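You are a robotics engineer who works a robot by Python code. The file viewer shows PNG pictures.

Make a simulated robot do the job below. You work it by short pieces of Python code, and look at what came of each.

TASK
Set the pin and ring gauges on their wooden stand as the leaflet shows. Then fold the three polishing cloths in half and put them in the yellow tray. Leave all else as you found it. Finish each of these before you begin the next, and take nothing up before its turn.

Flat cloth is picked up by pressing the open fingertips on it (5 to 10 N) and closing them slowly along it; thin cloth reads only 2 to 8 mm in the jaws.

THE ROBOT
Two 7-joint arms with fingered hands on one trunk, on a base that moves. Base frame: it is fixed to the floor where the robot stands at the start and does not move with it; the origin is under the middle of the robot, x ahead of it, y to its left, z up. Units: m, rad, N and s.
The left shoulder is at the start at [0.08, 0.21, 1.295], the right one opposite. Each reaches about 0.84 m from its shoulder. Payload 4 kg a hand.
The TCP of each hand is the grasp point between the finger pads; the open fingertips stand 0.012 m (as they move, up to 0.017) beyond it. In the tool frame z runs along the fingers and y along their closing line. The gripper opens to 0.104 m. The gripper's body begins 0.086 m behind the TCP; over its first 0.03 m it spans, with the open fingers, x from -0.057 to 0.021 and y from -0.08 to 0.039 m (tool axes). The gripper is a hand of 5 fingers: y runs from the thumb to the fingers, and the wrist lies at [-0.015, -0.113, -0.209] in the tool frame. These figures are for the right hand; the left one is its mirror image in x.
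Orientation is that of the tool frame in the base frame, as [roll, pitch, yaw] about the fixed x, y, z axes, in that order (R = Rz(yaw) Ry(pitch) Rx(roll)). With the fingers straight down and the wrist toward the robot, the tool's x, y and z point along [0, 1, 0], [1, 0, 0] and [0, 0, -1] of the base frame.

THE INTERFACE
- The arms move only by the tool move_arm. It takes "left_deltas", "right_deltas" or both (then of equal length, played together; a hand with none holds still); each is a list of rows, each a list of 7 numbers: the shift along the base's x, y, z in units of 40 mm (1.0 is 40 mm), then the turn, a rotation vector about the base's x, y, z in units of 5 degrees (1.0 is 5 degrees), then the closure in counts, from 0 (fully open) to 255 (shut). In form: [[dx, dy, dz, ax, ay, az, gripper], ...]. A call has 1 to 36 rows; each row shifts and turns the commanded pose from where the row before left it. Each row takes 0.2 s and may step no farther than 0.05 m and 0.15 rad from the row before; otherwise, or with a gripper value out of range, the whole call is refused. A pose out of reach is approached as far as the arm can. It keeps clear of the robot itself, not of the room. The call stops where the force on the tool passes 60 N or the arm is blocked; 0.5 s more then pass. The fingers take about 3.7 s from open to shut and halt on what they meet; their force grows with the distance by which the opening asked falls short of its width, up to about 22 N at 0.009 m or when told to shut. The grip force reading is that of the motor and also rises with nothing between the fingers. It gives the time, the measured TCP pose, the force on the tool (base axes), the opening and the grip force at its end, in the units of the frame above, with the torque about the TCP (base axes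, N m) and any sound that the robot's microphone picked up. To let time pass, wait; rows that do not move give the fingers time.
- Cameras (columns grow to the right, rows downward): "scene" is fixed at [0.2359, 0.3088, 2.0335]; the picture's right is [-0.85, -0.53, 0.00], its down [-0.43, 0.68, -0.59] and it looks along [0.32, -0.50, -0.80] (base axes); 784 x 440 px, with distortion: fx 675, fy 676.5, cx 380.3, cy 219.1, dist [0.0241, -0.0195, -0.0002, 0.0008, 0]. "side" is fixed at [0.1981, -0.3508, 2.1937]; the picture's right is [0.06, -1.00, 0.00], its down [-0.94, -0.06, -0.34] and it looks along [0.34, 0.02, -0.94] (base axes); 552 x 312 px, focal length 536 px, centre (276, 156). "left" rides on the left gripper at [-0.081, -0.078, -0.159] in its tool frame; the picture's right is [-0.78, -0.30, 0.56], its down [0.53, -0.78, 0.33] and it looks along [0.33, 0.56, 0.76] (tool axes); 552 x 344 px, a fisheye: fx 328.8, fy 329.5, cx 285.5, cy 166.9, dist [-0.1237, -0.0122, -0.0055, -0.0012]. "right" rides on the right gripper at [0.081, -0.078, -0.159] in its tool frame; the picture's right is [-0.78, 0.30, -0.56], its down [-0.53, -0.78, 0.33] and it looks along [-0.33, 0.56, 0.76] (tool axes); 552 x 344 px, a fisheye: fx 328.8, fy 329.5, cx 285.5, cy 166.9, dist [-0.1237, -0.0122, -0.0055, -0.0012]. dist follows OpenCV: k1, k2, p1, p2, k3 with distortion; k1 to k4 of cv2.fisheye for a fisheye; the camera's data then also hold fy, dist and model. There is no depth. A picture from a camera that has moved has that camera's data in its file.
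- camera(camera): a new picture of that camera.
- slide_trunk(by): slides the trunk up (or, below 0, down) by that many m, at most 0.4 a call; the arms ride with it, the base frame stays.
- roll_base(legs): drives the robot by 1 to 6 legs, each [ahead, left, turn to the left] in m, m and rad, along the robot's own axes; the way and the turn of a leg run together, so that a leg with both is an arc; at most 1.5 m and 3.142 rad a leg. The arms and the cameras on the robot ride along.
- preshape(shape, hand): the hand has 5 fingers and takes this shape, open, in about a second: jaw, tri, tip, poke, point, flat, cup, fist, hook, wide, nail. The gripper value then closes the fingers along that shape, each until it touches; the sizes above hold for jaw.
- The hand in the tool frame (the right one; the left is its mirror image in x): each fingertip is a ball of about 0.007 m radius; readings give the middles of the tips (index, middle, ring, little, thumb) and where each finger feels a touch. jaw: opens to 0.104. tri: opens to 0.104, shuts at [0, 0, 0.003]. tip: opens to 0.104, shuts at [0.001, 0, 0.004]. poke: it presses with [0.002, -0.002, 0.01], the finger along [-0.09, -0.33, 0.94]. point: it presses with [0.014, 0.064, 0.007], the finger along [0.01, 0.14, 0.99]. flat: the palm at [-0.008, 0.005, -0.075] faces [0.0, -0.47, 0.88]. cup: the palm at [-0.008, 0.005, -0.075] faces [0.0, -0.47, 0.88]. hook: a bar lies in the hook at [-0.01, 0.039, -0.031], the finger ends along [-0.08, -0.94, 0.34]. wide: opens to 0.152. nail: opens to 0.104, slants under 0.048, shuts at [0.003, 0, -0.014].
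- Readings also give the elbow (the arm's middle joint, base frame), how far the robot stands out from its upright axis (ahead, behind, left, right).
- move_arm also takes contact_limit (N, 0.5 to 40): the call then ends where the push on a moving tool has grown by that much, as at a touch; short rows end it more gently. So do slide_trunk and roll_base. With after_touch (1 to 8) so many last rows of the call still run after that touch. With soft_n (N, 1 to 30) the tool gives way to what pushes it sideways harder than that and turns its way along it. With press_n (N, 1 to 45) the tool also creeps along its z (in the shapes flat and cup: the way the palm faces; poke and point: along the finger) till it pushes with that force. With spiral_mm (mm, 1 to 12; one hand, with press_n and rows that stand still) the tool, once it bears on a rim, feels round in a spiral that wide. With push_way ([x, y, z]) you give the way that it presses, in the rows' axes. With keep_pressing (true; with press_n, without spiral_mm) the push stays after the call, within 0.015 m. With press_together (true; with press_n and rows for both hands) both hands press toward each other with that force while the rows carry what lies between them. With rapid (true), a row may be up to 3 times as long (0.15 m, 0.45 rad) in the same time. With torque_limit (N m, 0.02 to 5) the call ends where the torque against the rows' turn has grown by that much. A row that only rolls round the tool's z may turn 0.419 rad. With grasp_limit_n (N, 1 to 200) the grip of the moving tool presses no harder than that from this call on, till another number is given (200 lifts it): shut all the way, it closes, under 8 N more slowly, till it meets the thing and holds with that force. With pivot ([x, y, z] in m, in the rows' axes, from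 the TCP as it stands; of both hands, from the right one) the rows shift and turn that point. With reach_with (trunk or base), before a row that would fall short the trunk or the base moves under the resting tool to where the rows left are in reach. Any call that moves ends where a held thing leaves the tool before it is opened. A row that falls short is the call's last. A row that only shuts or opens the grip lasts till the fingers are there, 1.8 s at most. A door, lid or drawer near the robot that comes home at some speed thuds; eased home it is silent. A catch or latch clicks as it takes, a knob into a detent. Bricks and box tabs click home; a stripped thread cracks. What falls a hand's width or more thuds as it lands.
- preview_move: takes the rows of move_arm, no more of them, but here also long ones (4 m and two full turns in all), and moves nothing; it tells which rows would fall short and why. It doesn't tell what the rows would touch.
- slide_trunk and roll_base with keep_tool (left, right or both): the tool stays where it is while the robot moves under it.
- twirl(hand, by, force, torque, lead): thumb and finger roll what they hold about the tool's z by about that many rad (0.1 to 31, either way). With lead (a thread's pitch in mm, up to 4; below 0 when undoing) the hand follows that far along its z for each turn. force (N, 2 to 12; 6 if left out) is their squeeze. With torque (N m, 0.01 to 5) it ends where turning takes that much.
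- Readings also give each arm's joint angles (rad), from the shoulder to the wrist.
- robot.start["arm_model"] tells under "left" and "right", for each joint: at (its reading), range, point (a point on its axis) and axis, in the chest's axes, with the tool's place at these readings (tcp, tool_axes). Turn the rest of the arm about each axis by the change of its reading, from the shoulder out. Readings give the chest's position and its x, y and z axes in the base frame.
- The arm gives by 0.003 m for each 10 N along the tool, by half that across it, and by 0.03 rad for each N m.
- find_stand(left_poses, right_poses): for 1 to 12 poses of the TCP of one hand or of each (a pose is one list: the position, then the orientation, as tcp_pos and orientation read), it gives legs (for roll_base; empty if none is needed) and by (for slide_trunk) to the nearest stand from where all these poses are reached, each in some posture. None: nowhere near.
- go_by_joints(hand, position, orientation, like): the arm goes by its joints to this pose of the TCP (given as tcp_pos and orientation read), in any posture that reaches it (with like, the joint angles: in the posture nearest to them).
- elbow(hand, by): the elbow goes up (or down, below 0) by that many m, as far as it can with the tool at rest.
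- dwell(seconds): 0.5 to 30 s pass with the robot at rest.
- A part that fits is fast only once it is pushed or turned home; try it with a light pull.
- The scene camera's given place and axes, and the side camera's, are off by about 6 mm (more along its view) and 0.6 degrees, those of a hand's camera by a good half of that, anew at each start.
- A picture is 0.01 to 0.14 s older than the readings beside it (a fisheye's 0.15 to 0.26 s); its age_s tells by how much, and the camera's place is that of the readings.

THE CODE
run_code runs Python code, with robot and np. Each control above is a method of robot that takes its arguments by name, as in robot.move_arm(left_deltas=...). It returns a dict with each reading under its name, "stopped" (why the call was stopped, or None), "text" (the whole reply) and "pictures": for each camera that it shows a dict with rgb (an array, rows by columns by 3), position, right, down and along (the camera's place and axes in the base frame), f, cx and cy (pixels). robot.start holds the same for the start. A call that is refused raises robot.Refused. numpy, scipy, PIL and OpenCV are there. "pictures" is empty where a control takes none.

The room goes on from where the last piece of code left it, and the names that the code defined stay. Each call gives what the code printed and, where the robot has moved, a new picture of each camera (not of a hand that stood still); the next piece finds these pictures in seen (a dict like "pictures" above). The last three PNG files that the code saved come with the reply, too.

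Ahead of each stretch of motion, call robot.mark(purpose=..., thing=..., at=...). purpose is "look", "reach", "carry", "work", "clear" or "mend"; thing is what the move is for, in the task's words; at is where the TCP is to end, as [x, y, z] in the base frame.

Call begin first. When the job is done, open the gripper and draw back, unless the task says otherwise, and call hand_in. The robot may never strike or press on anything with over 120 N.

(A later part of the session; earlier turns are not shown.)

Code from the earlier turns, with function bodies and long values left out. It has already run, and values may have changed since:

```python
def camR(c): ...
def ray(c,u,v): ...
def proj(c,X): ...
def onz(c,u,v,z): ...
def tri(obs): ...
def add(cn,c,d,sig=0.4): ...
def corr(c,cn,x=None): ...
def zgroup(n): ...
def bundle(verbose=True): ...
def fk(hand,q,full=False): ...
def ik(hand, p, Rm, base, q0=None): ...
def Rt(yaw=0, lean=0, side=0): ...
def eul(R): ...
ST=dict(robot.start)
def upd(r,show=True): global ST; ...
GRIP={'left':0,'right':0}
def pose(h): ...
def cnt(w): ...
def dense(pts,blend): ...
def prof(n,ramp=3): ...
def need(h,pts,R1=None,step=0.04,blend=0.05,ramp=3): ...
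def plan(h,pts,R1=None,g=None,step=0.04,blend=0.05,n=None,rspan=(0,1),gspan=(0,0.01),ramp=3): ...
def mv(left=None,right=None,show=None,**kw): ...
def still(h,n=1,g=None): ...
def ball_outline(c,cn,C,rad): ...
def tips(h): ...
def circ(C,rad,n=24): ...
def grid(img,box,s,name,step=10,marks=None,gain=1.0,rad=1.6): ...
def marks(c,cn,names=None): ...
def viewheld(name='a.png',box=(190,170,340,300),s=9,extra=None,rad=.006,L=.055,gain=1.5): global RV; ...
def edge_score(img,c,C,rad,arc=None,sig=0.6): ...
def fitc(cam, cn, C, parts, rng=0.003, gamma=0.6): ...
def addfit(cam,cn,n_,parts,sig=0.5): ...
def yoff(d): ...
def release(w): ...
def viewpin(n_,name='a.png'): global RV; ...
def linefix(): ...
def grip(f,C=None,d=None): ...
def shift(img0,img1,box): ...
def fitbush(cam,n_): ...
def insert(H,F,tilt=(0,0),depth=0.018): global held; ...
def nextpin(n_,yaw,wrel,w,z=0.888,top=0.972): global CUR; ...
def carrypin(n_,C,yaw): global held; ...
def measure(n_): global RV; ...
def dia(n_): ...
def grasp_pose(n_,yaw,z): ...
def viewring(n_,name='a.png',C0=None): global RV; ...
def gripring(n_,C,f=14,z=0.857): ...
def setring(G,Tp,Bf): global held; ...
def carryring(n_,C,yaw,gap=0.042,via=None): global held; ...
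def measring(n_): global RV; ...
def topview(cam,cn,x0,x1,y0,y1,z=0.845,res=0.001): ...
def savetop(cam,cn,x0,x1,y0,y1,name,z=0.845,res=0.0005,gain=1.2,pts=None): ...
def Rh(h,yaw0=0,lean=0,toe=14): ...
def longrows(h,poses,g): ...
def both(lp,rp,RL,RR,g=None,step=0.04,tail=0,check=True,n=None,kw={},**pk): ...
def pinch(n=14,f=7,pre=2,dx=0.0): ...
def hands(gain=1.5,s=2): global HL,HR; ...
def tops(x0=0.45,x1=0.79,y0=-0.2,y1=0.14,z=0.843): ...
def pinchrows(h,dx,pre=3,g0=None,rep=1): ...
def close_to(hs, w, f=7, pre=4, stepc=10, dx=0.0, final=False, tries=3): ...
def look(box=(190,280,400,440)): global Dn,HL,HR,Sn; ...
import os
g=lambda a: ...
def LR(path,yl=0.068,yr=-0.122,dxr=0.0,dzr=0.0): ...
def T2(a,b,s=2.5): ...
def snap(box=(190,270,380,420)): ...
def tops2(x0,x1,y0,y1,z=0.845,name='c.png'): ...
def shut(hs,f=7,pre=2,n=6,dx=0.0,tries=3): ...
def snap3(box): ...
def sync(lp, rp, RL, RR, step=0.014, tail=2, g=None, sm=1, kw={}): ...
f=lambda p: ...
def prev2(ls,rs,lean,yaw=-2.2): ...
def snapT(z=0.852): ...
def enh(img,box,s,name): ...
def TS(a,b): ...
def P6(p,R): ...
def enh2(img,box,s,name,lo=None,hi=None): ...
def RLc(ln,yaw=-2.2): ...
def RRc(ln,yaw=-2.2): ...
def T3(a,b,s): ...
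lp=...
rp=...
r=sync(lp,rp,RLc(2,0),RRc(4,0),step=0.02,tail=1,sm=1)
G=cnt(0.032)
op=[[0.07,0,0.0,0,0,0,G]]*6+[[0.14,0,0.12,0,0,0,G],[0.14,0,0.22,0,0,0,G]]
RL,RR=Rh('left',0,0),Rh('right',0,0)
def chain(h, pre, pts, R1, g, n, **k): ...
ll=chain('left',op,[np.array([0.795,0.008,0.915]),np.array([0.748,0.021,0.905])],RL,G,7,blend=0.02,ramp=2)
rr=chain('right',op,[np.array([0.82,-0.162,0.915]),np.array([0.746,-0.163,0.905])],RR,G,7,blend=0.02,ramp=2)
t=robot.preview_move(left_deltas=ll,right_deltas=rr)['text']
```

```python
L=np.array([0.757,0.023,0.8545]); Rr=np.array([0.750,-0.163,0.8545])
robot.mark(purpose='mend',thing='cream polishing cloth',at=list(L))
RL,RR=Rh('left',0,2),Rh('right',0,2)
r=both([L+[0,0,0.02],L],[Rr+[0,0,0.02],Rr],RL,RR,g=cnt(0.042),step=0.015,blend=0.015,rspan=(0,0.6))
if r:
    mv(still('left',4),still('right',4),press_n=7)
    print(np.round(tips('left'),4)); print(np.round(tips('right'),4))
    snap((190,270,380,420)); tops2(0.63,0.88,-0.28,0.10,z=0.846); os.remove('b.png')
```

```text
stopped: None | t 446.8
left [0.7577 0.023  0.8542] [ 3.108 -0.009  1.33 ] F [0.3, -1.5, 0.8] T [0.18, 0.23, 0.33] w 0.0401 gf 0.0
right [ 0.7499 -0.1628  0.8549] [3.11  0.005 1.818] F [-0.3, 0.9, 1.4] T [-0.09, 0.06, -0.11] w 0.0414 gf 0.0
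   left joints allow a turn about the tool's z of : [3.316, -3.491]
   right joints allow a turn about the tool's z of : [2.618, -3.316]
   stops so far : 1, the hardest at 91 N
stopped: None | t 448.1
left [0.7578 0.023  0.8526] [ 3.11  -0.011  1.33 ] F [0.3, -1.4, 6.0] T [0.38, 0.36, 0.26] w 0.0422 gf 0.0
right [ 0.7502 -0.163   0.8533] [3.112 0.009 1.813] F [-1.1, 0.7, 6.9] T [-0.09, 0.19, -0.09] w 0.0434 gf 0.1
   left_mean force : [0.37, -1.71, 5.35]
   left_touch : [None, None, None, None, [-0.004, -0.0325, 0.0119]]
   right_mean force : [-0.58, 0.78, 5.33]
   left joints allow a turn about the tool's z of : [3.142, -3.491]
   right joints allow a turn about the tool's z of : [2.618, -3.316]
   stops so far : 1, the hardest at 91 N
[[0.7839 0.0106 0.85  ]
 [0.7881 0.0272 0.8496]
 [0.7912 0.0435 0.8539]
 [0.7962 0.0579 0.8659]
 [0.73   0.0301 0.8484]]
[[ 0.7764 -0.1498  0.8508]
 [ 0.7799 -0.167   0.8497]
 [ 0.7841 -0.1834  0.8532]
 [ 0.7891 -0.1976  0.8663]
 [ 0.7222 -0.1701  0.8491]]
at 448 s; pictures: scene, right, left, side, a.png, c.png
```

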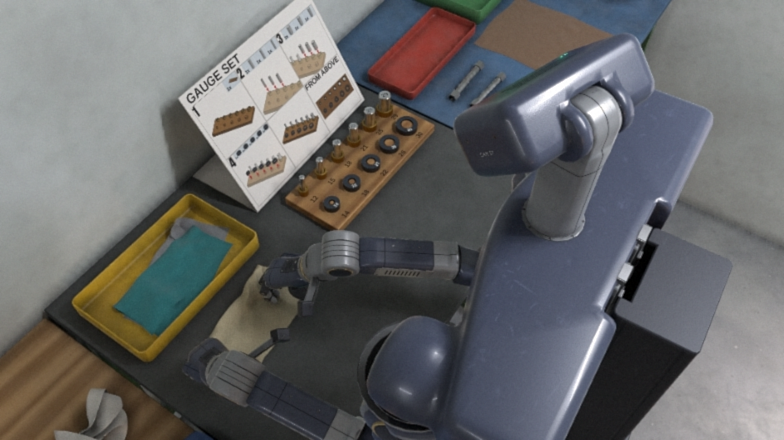

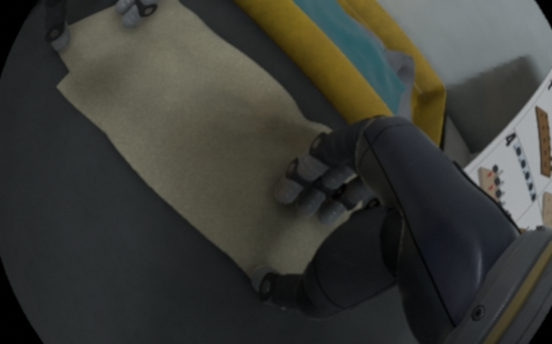

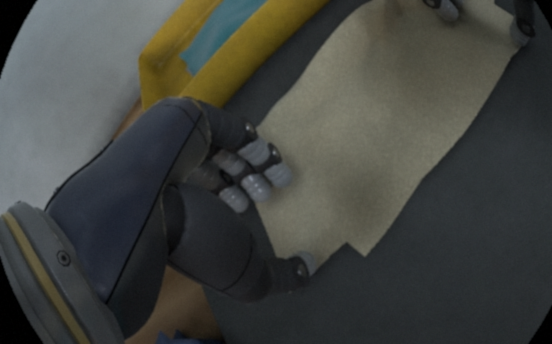

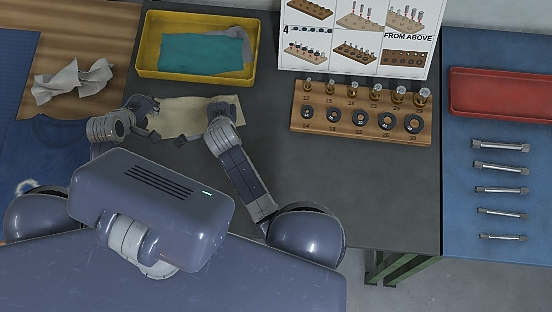

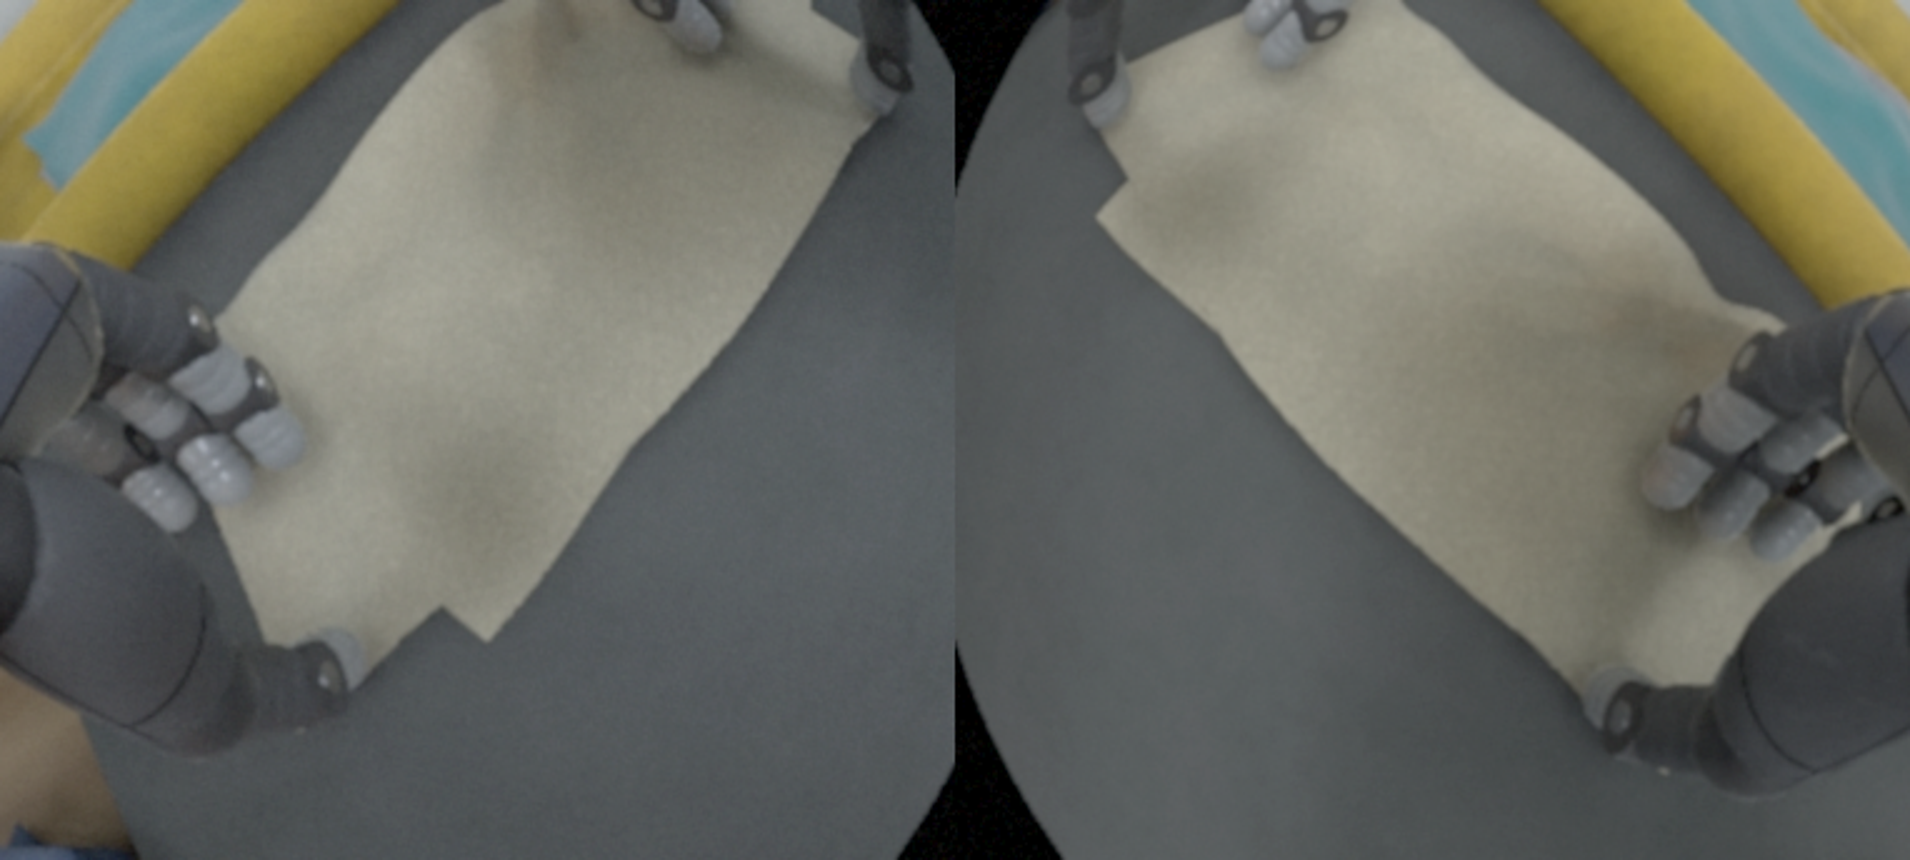

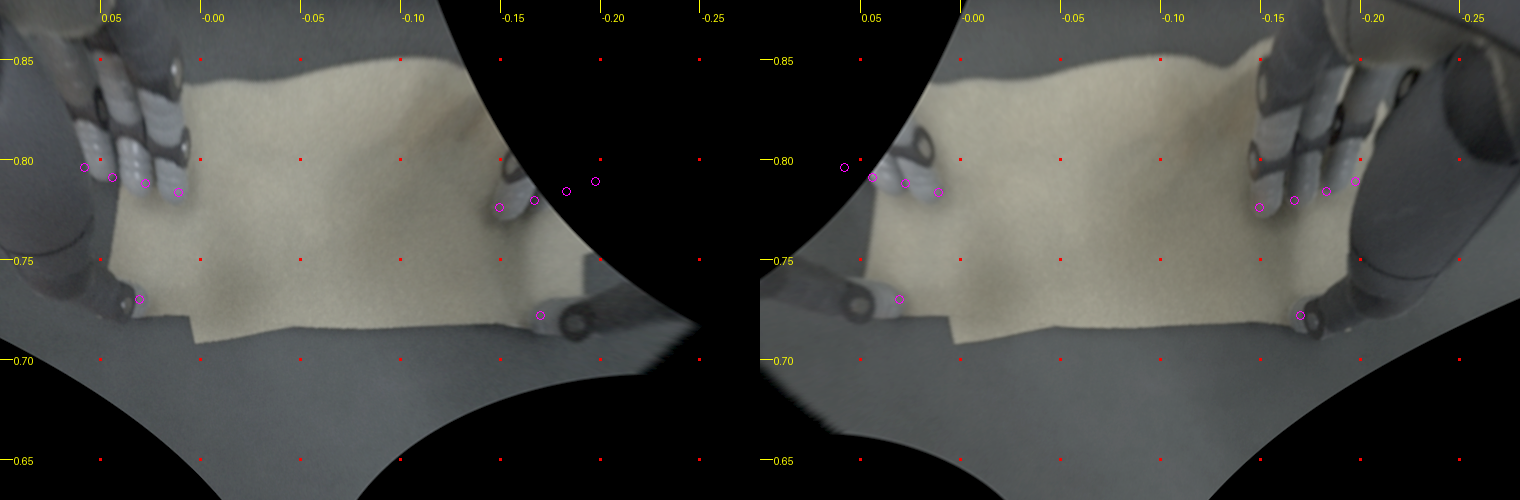

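```python
robot.mark(purpose='mend',thing='cream polishing cloth',at=[0.757,0.023,0.866])
c=[[0,0,0,0,0,0,gv] for gv in (175,198,221)]
c+=[[0,0,0.015,0,0,0,240],[0,0,0.03,0,0,0,255],[0,0,0.04,0,0,0,255],[0,0,0.06,0,0,0,255],[0,0,0.1,0,0,0,255],[0,0,0.2,0,0,0,255]]
r=mv(c,c)
print(ST['left_fingertips'],ST['right_fingertips'])
snap((190,270,380,420)); tops2(0.63,0.88,-0.28,0.10,z=0.846); os.remove('b.png')
```

```text
stopped: stopped in row 1 (left hand): the held thing left the tool; the commanded pose is now the measured one | t 449.9
left [0.7594 0.0223 0.8534] [ 3.105 -0.009  1.33 ] F [1.1, -1.0, 1.1] T [0.12, -0.09, 0.02] w 0.0347 gf 0.2
right [ 0.7516 -0.1623  0.8537] [3.11  0.009 1.813] F [2.0, -0.3, 4.3] T [0.12, 0.08, 0.03] w 0.0342 gf 0.0
   left joints allow a turn about the tool's z of : [3.316, -3.491]
   right joints allow a turn about the tool's z of : [2.618, -3.316]
   stops so far : 1, the hardest at 91 N
   stopped in row 1 (left hand) : the held thing left the tool; the commanded pose is now the measured one
[[-0.0058, 0.0248, 0.0036], [0.0105, 0.0235, 0.004], [0.028, 0.0249, -0.0005], [0.0432, 0.0245, -0.0117], [0.0003, -0.0267, 0.0031]] [[0.0062, 0.0228, 0.0039], [-0.0116, 0.0238, 0.0039], [-0.0266, 0.0228, -0.0005], [-0.0436, 0.0245, -0.0124], [0.0008, -0.027, 0.0032]]
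at 450 s; pictures: scene, right, left, side, a.png, c.png
```

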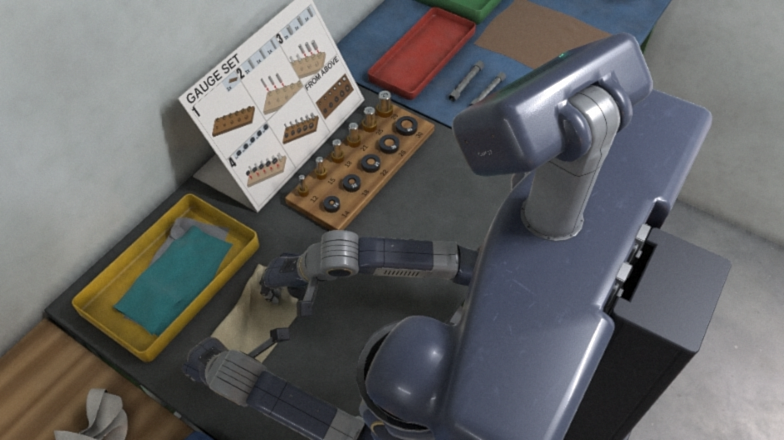

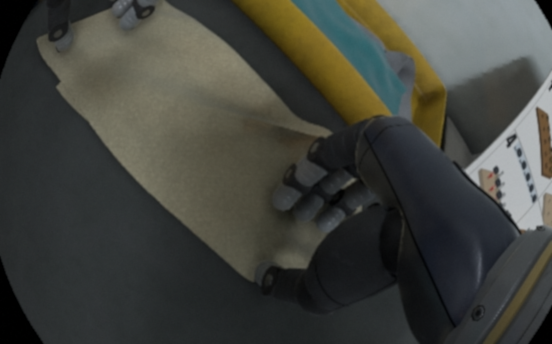

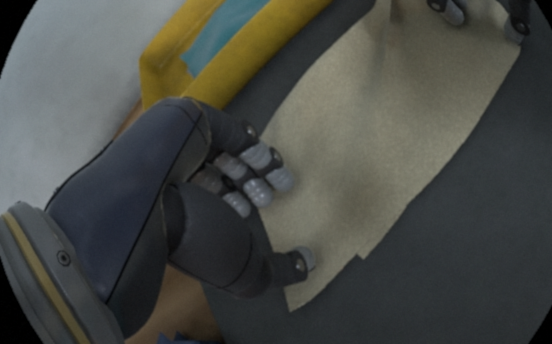

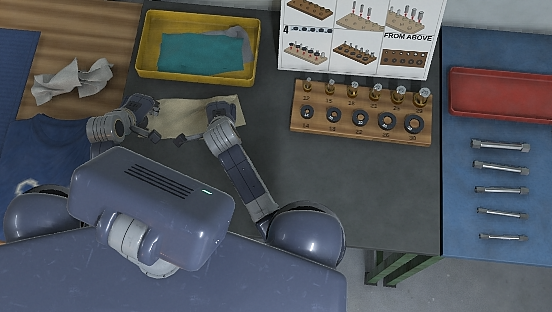

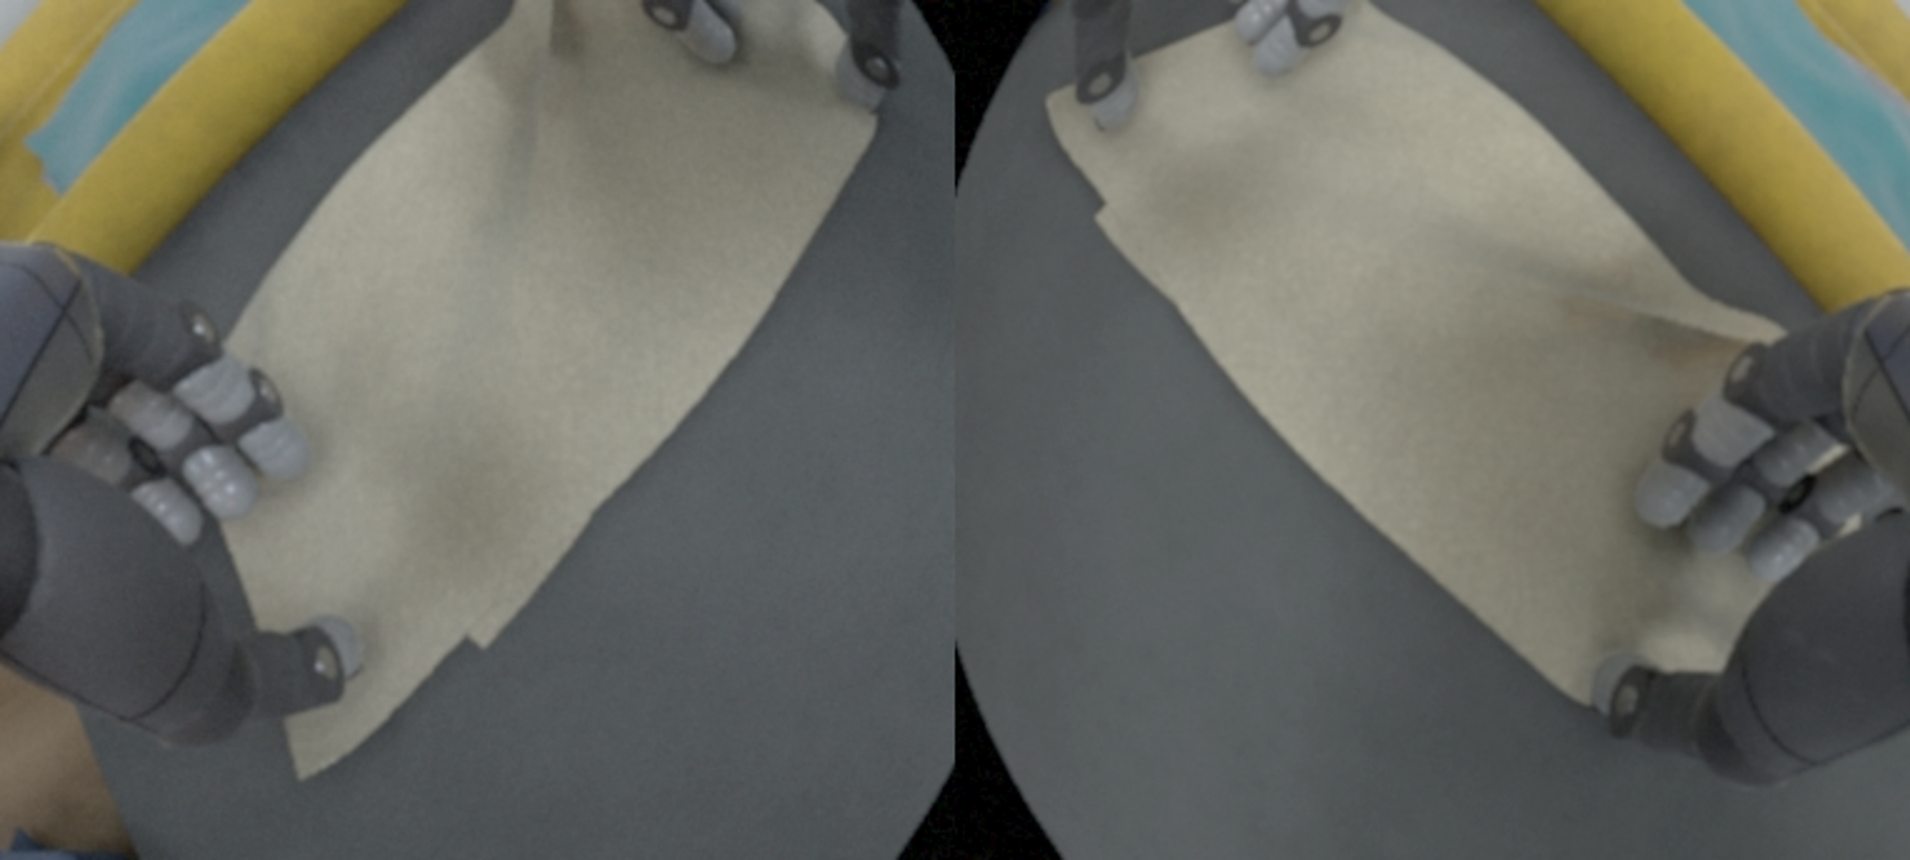

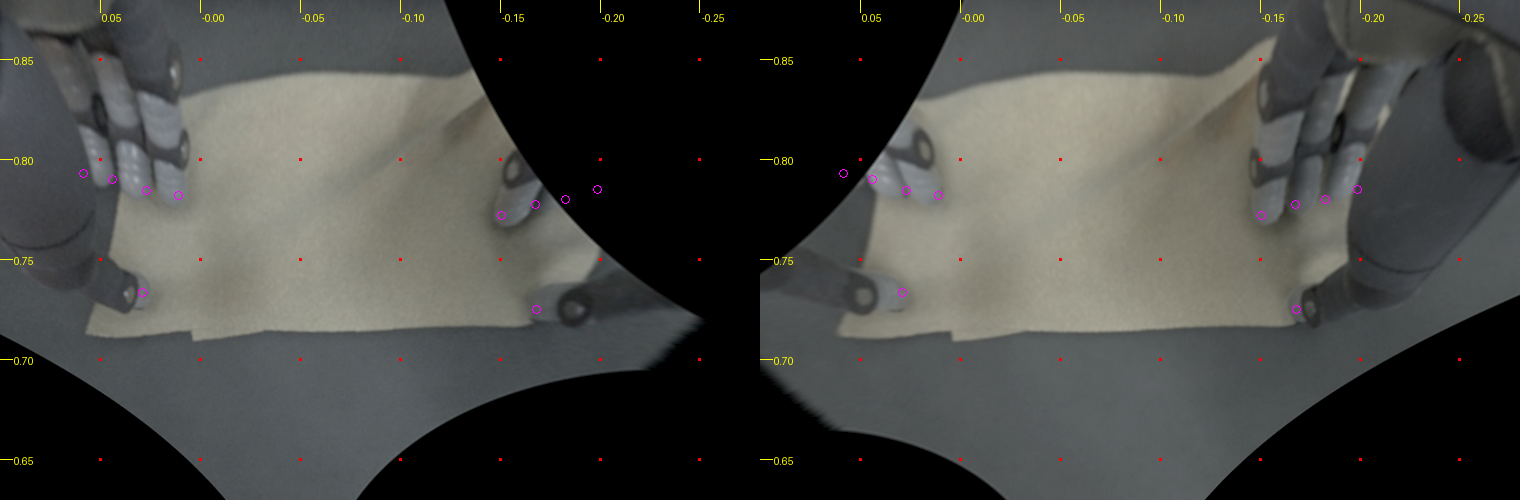

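```python
GRIP['left']=GRIP['right']=175
mv([[0,0,0,0,-0.3,0,175]]+still('left',3),still('right',4),press_n=8)
print(np.round(tips('left'),4)); print(np.round(tips('right'),4))
c=[[0,0,0,0,0,0,gv] for gv in (198,221)]
r=mv(c,c)
snap((190,270,380,420)); tops2(0.63,0.88,-0.28,0.10,z=0.846); os.remove('b.png')
```

```text
stopped: None | t 451.2
left [0.7586 0.0225 0.8537] [ 3.086 -0.017  1.331] F [-2.8, -0.1, 9.2] T [0.12, 0.1, 0.11] w 0.0335 gf 0.1
right [ 0.7507 -0.1629  0.8536] [3.112 0.009 1.813] F [-0.6, -1.0, 8.4] T [0.06, 0.36, -0.02] w 0.033 gf 0.1
   left_mean force : [-1.76, -0.9, 8.9]
   left_touch : [None, None, None, None, [-0.0025, -0.0301, 0.0118]]
   right_mean force : [0.45, -0.84, 7.96]
   right_touch : [None, None, None, None, [0.0044, -0.0298, 0.012]]
   left joints allow a turn about the tool's z of : [3.316, -3.491]
   right joints allow a turn about the tool's z of : [2.618, -3.142]
   stops so far : 1, the hardest at 91 N
[[0.7809 0.0108 0.8513]
 [0.7841 0.0271 0.8512]
 [0.7894 0.0438 0.8561]
 [0.7919 0.0586 0.8675]
 [0.733  0.0283 0.8496]]
[[ 0.7715 -0.1514  0.8503]
 [ 0.7756 -0.1681  0.8502]
 [ 0.7792 -0.1832  0.855 ]
 [ 0.7845 -0.1993  0.8671]
 [ 0.7253 -0.1693  0.8498]]
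stopped: stopped in row 2 (left hand): the held thing left the tool; the commanded pose is now the measured one | t 453.8
left [0.76   0.0218 0.8524] [ 3.079 -0.016  1.329] F [1.8, -0.4, 3.0] T [-0.04, -0.17, 0.11] w 0.0149 gf 0.0
right [ 0.7516 -0.1629  0.8525] [3.109 0.009 1.813] F [1.7, 0.8, 3.9] T [0.16, 0.15, 0.19] w 0.0114 gf 1.8
   left_mean force : [-0.88, -0.76, 5.71]
   left_touch : [None, None, None, None, [-0.0036, -0.016, 0.0121]]
   right_mean force : [0.3, 0.02, 5.69]
   left joints allow a turn about the tool's z of : [3.316, -3.491]
   right joints allow a turn about the tool's z of : [2.618, -3.142]
   stops so far : 1, the hardest at 91 N
   stopped in row 2 (left hand) : the held thing left the tool; the commanded pose is now the measured one
at 454 s; pictures: scene, right, left, side, a.png, c.png
```

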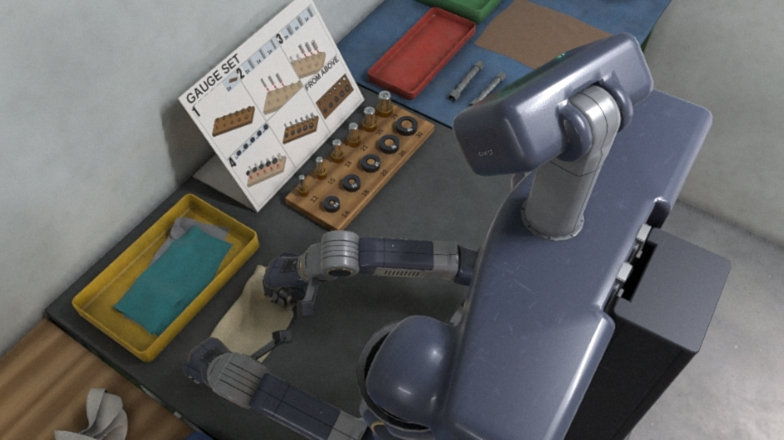

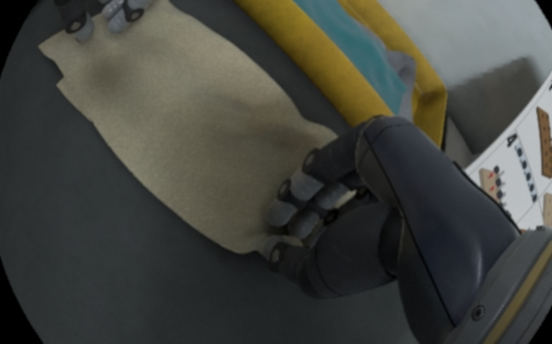

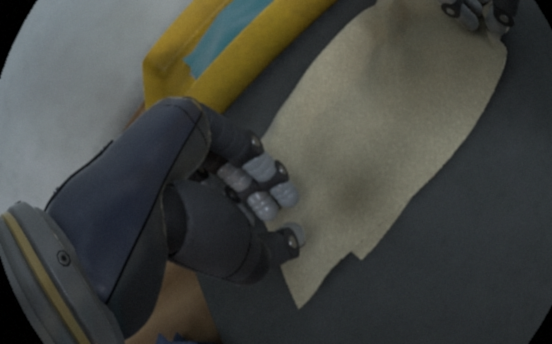

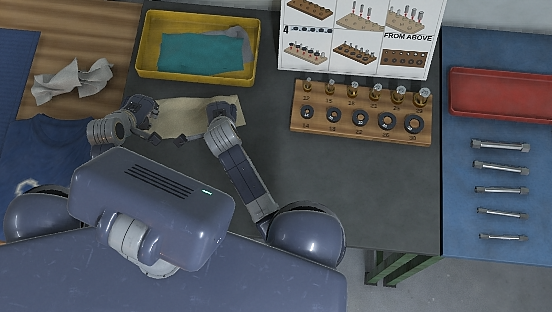

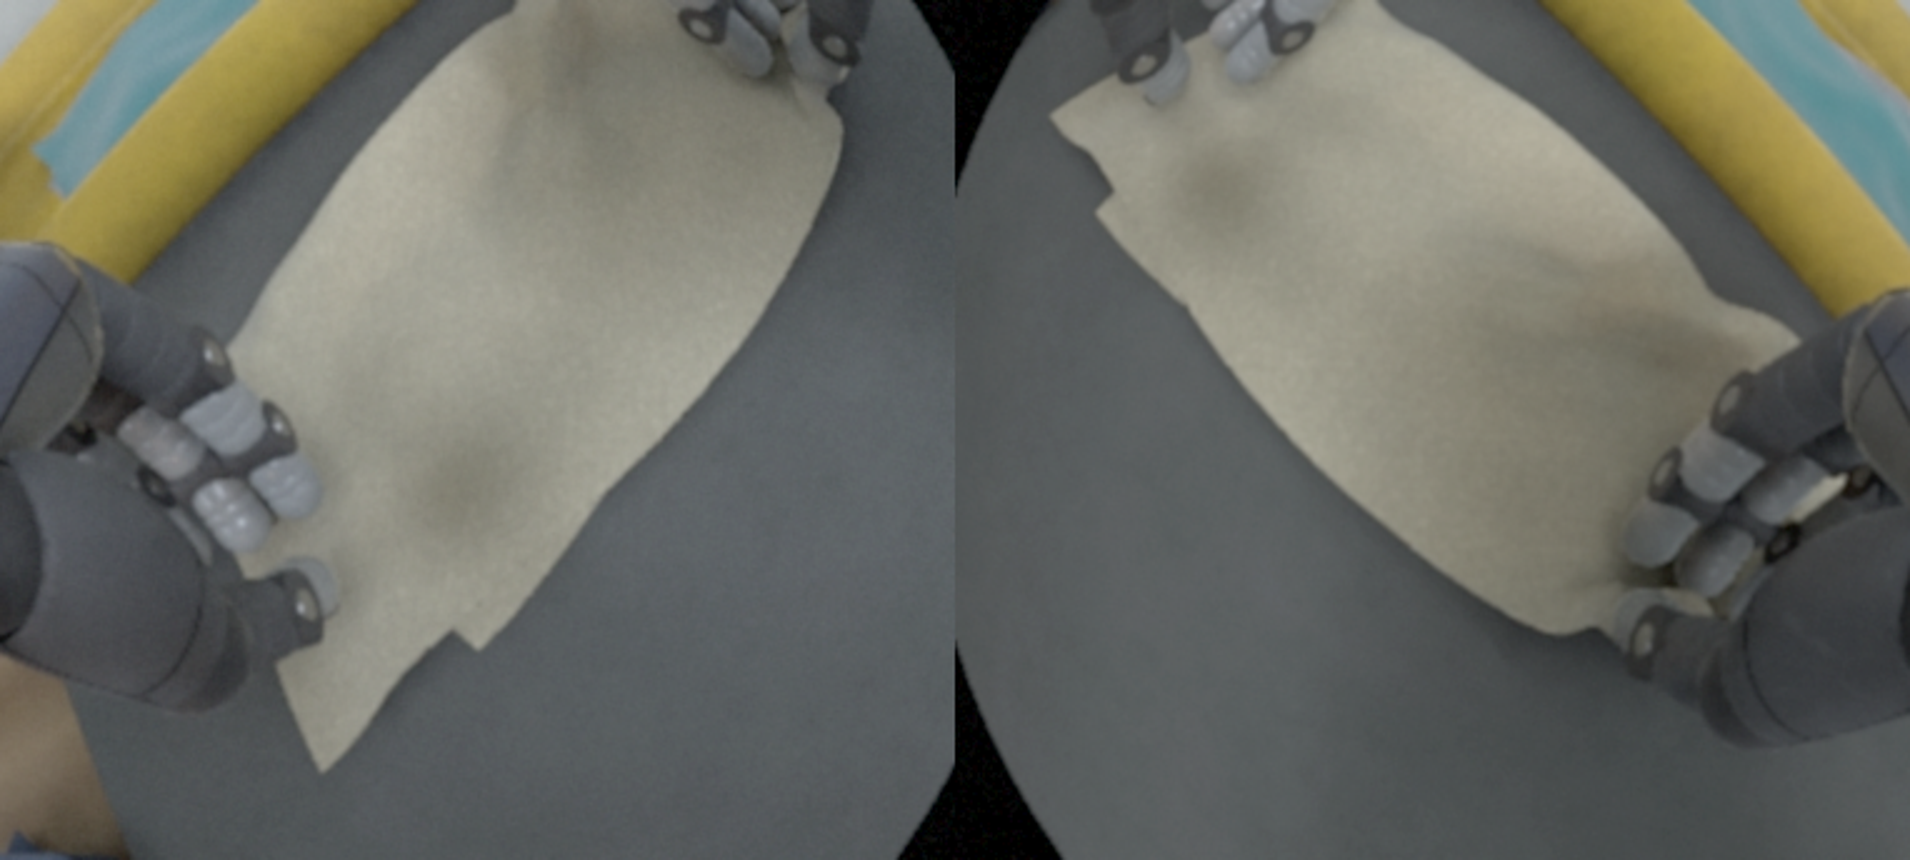

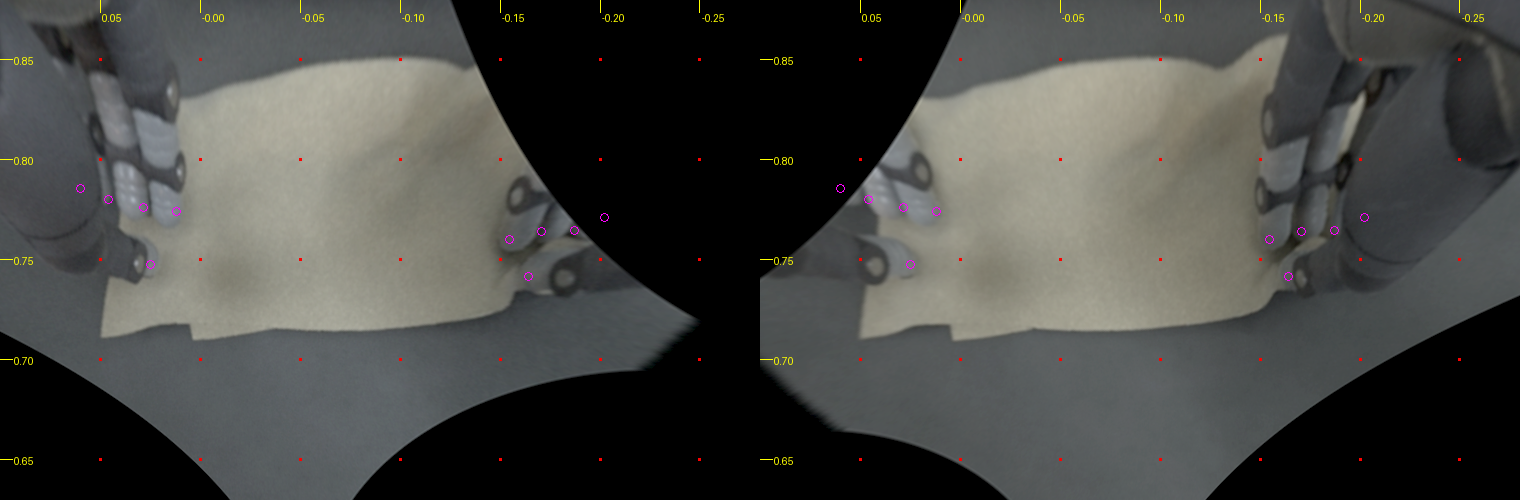

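```python
robot.mark(purpose='mend',thing='cream polishing cloth',at=[0.749,0.022,0.853])
GRIP['left']=GRIP['right']=221
G=cnt(0.044)
rr=[[0,0,0.015,0,0,0,240],[0,0,0.03,0,0,0,255],[0,0,0.04,0,0,0,255],[0,0,0.05,0,0,0,255],[0,0,0.05,0,0,0,255],[0,0,0.03,0,0,0,255],[0,0,0.01,0,0,0,255]]
ll=[[0,0,0.1,0,0,0,221],[-0.03,0,0.12,0,0.05,0,G],[-0.06,0,0.05,0,0.05,0,G],[-0.07,0,0.0,0,0.05,0,G],[-0.06,0,0,0,0,0,G],[-0.04,0,0,0,0,0,G],[-0.01,0,0,0,0,0,G]]
r=mv(ll,rr)
print(ST['right_fingertips'])
snap((190,270,380,420)); tops2(0.63,0.88,-0.28,0.10,z=0.846); os.remove('b.png')
```

```text
stopped: None | t 455.4
left [0.7491 0.0223 0.8617] [ 3.089 -0.007  1.33 ] F [0.8, -1.6, 0.4] T [0.22, 0.19, 0.06] w 0.0432 gf 0.0
right [ 0.7518 -0.1628  0.8608] [3.11  0.009 1.813] F [0.1, -0.3, 0.3] T [0.21, 0.13, -0.11] w 0.0034 gf 21.9
   left joints allow a turn about the tool's z of : [3.316, -3.665]
   right joints allow a turn about the tool's z of : [2.618, -3.316]
   stops so far : 1, the hardest at 91 N
[[0.0061, 0.0089, 0.0042], [-0.0106, 0.0072, 0.003], [-0.0265, 0.0036, 0.0001], [-0.0418, 0.0059, -0.0129], [0.0026, 0.0021, -0.0008]]
at 455 s; pictures: scene, right, left, side, a.png, c.png
```

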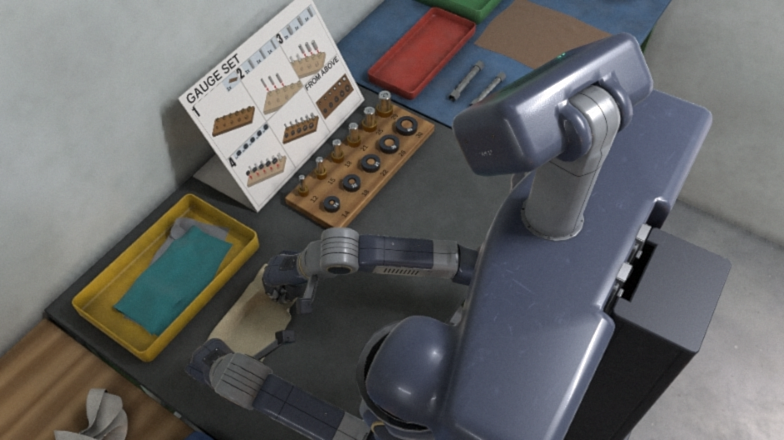

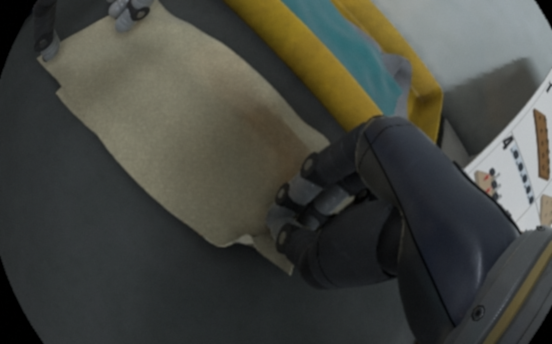

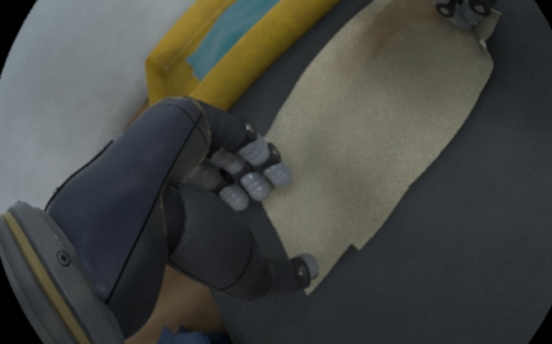

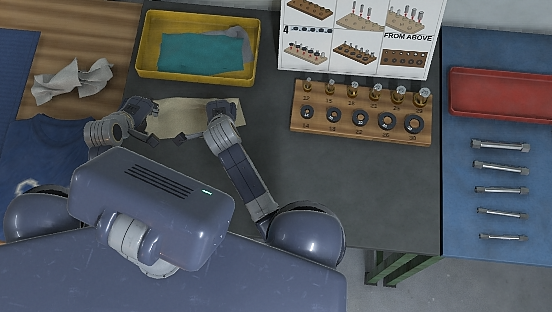

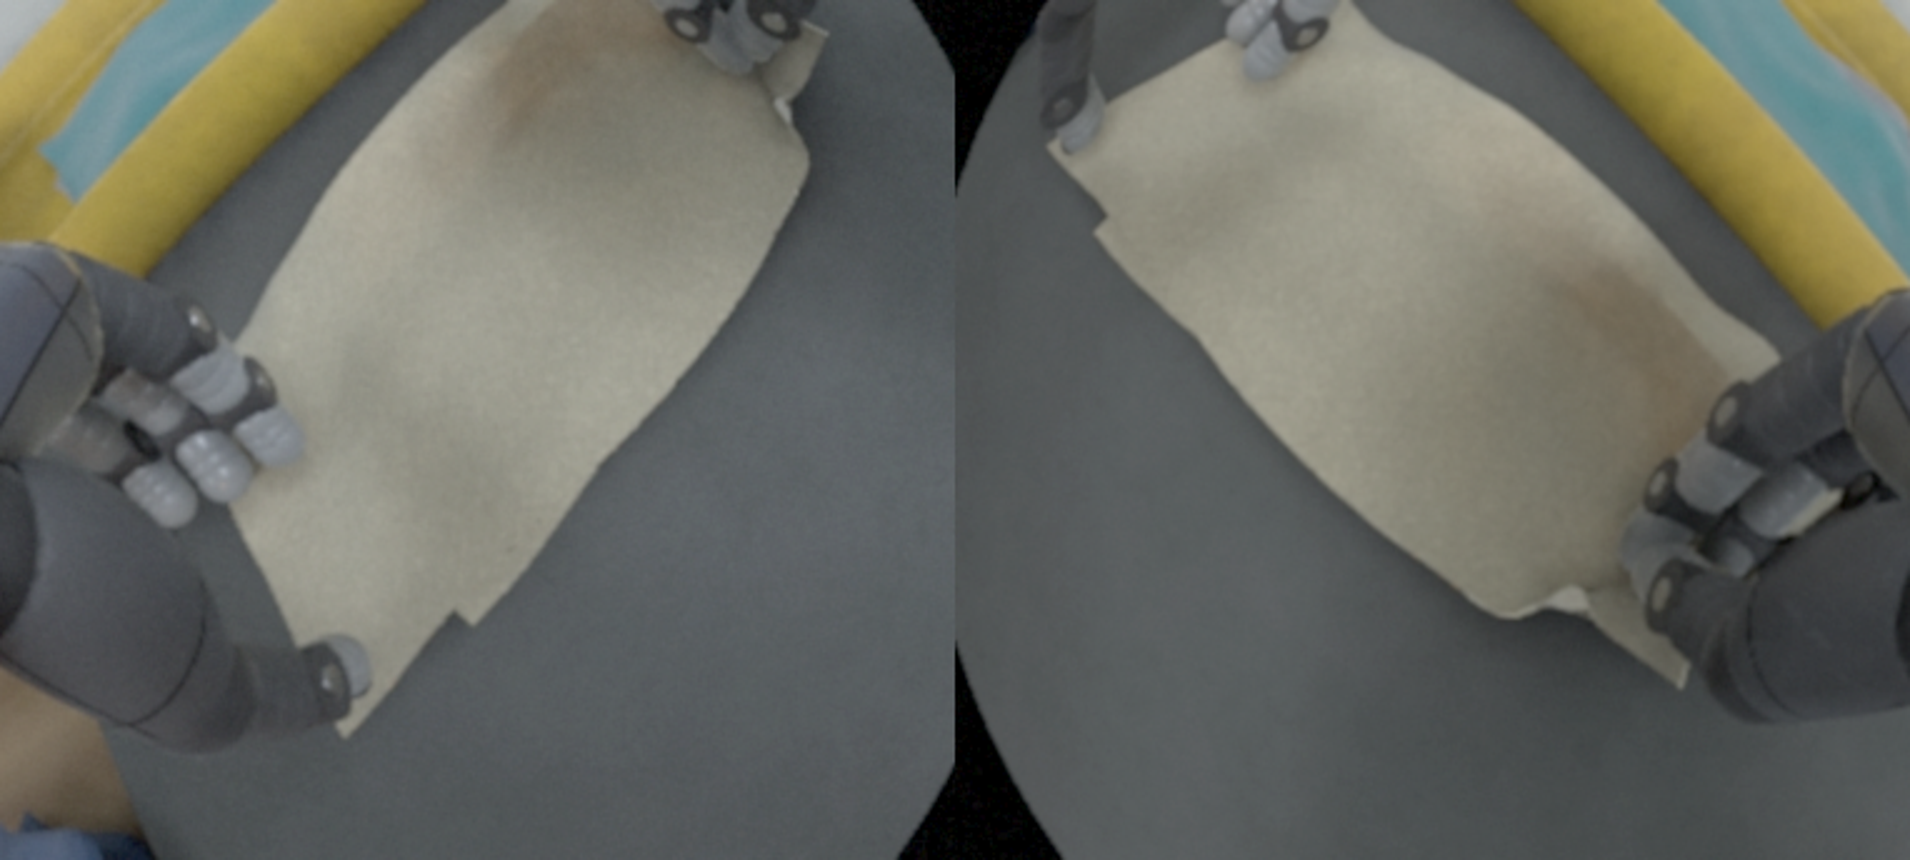

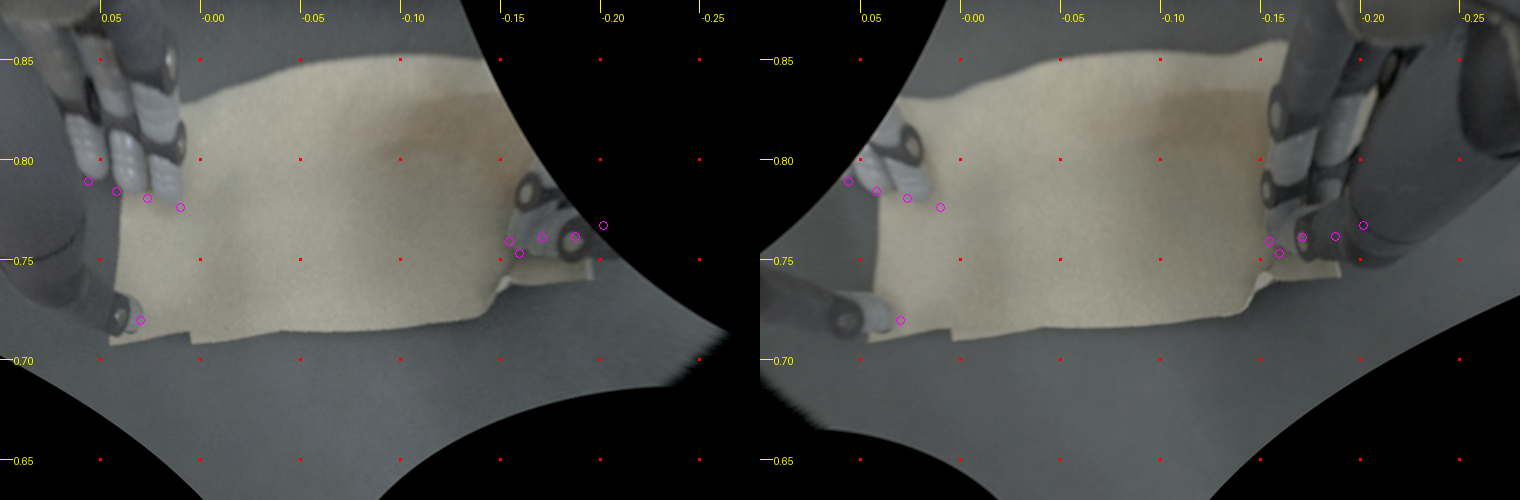

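```python
print(pose('left'), pose('right'), GRIP)
print(tips('left')); print(tips('right'))
snap((0,0,784,440)) if False else None
```

```text
(array([0.7491, 0.0223, 0.8617]), array([[ 0.2385,  0.9697,  0.0527],
       [ 0.9711, -0.2385, -0.0057],
       [ 0.007 ,  0.0526, -0.9986]])) (array([ 0.7518, -0.1628,  0.8608]), array([[-0.2398,  0.9703,  0.0328],
       [ 0.9708,  0.24  , -0.0012],
       [-0.009 ,  0.0316, -0.9995]])) {'left': 147.1153846153846, 'right': 255}
[[0.776  0.0098 0.8587]
 [0.7806 0.0262 0.8592]
 [0.7843 0.0417 0.8629]
 [0.789  0.056  0.8752]
 [0.7198 0.0295 0.857 ]]
[[ 0.7591 -0.1547  0.8568]
 [ 0.7614 -0.1714  0.8581]
 [ 0.7617 -0.1877  0.8611]
 [ 0.7671 -0.2019  0.8743]
 [ 0.7532 -0.1598  0.8616]]
at 455 s; pictures: none, as the robot has not moved
```

```python
snap((190,250,400,440)); tops2(0.66,0.90,-0.28,0.10,z=0.847)
```

```text
at 455 s; pictures: a.png, b.png, c.png
```

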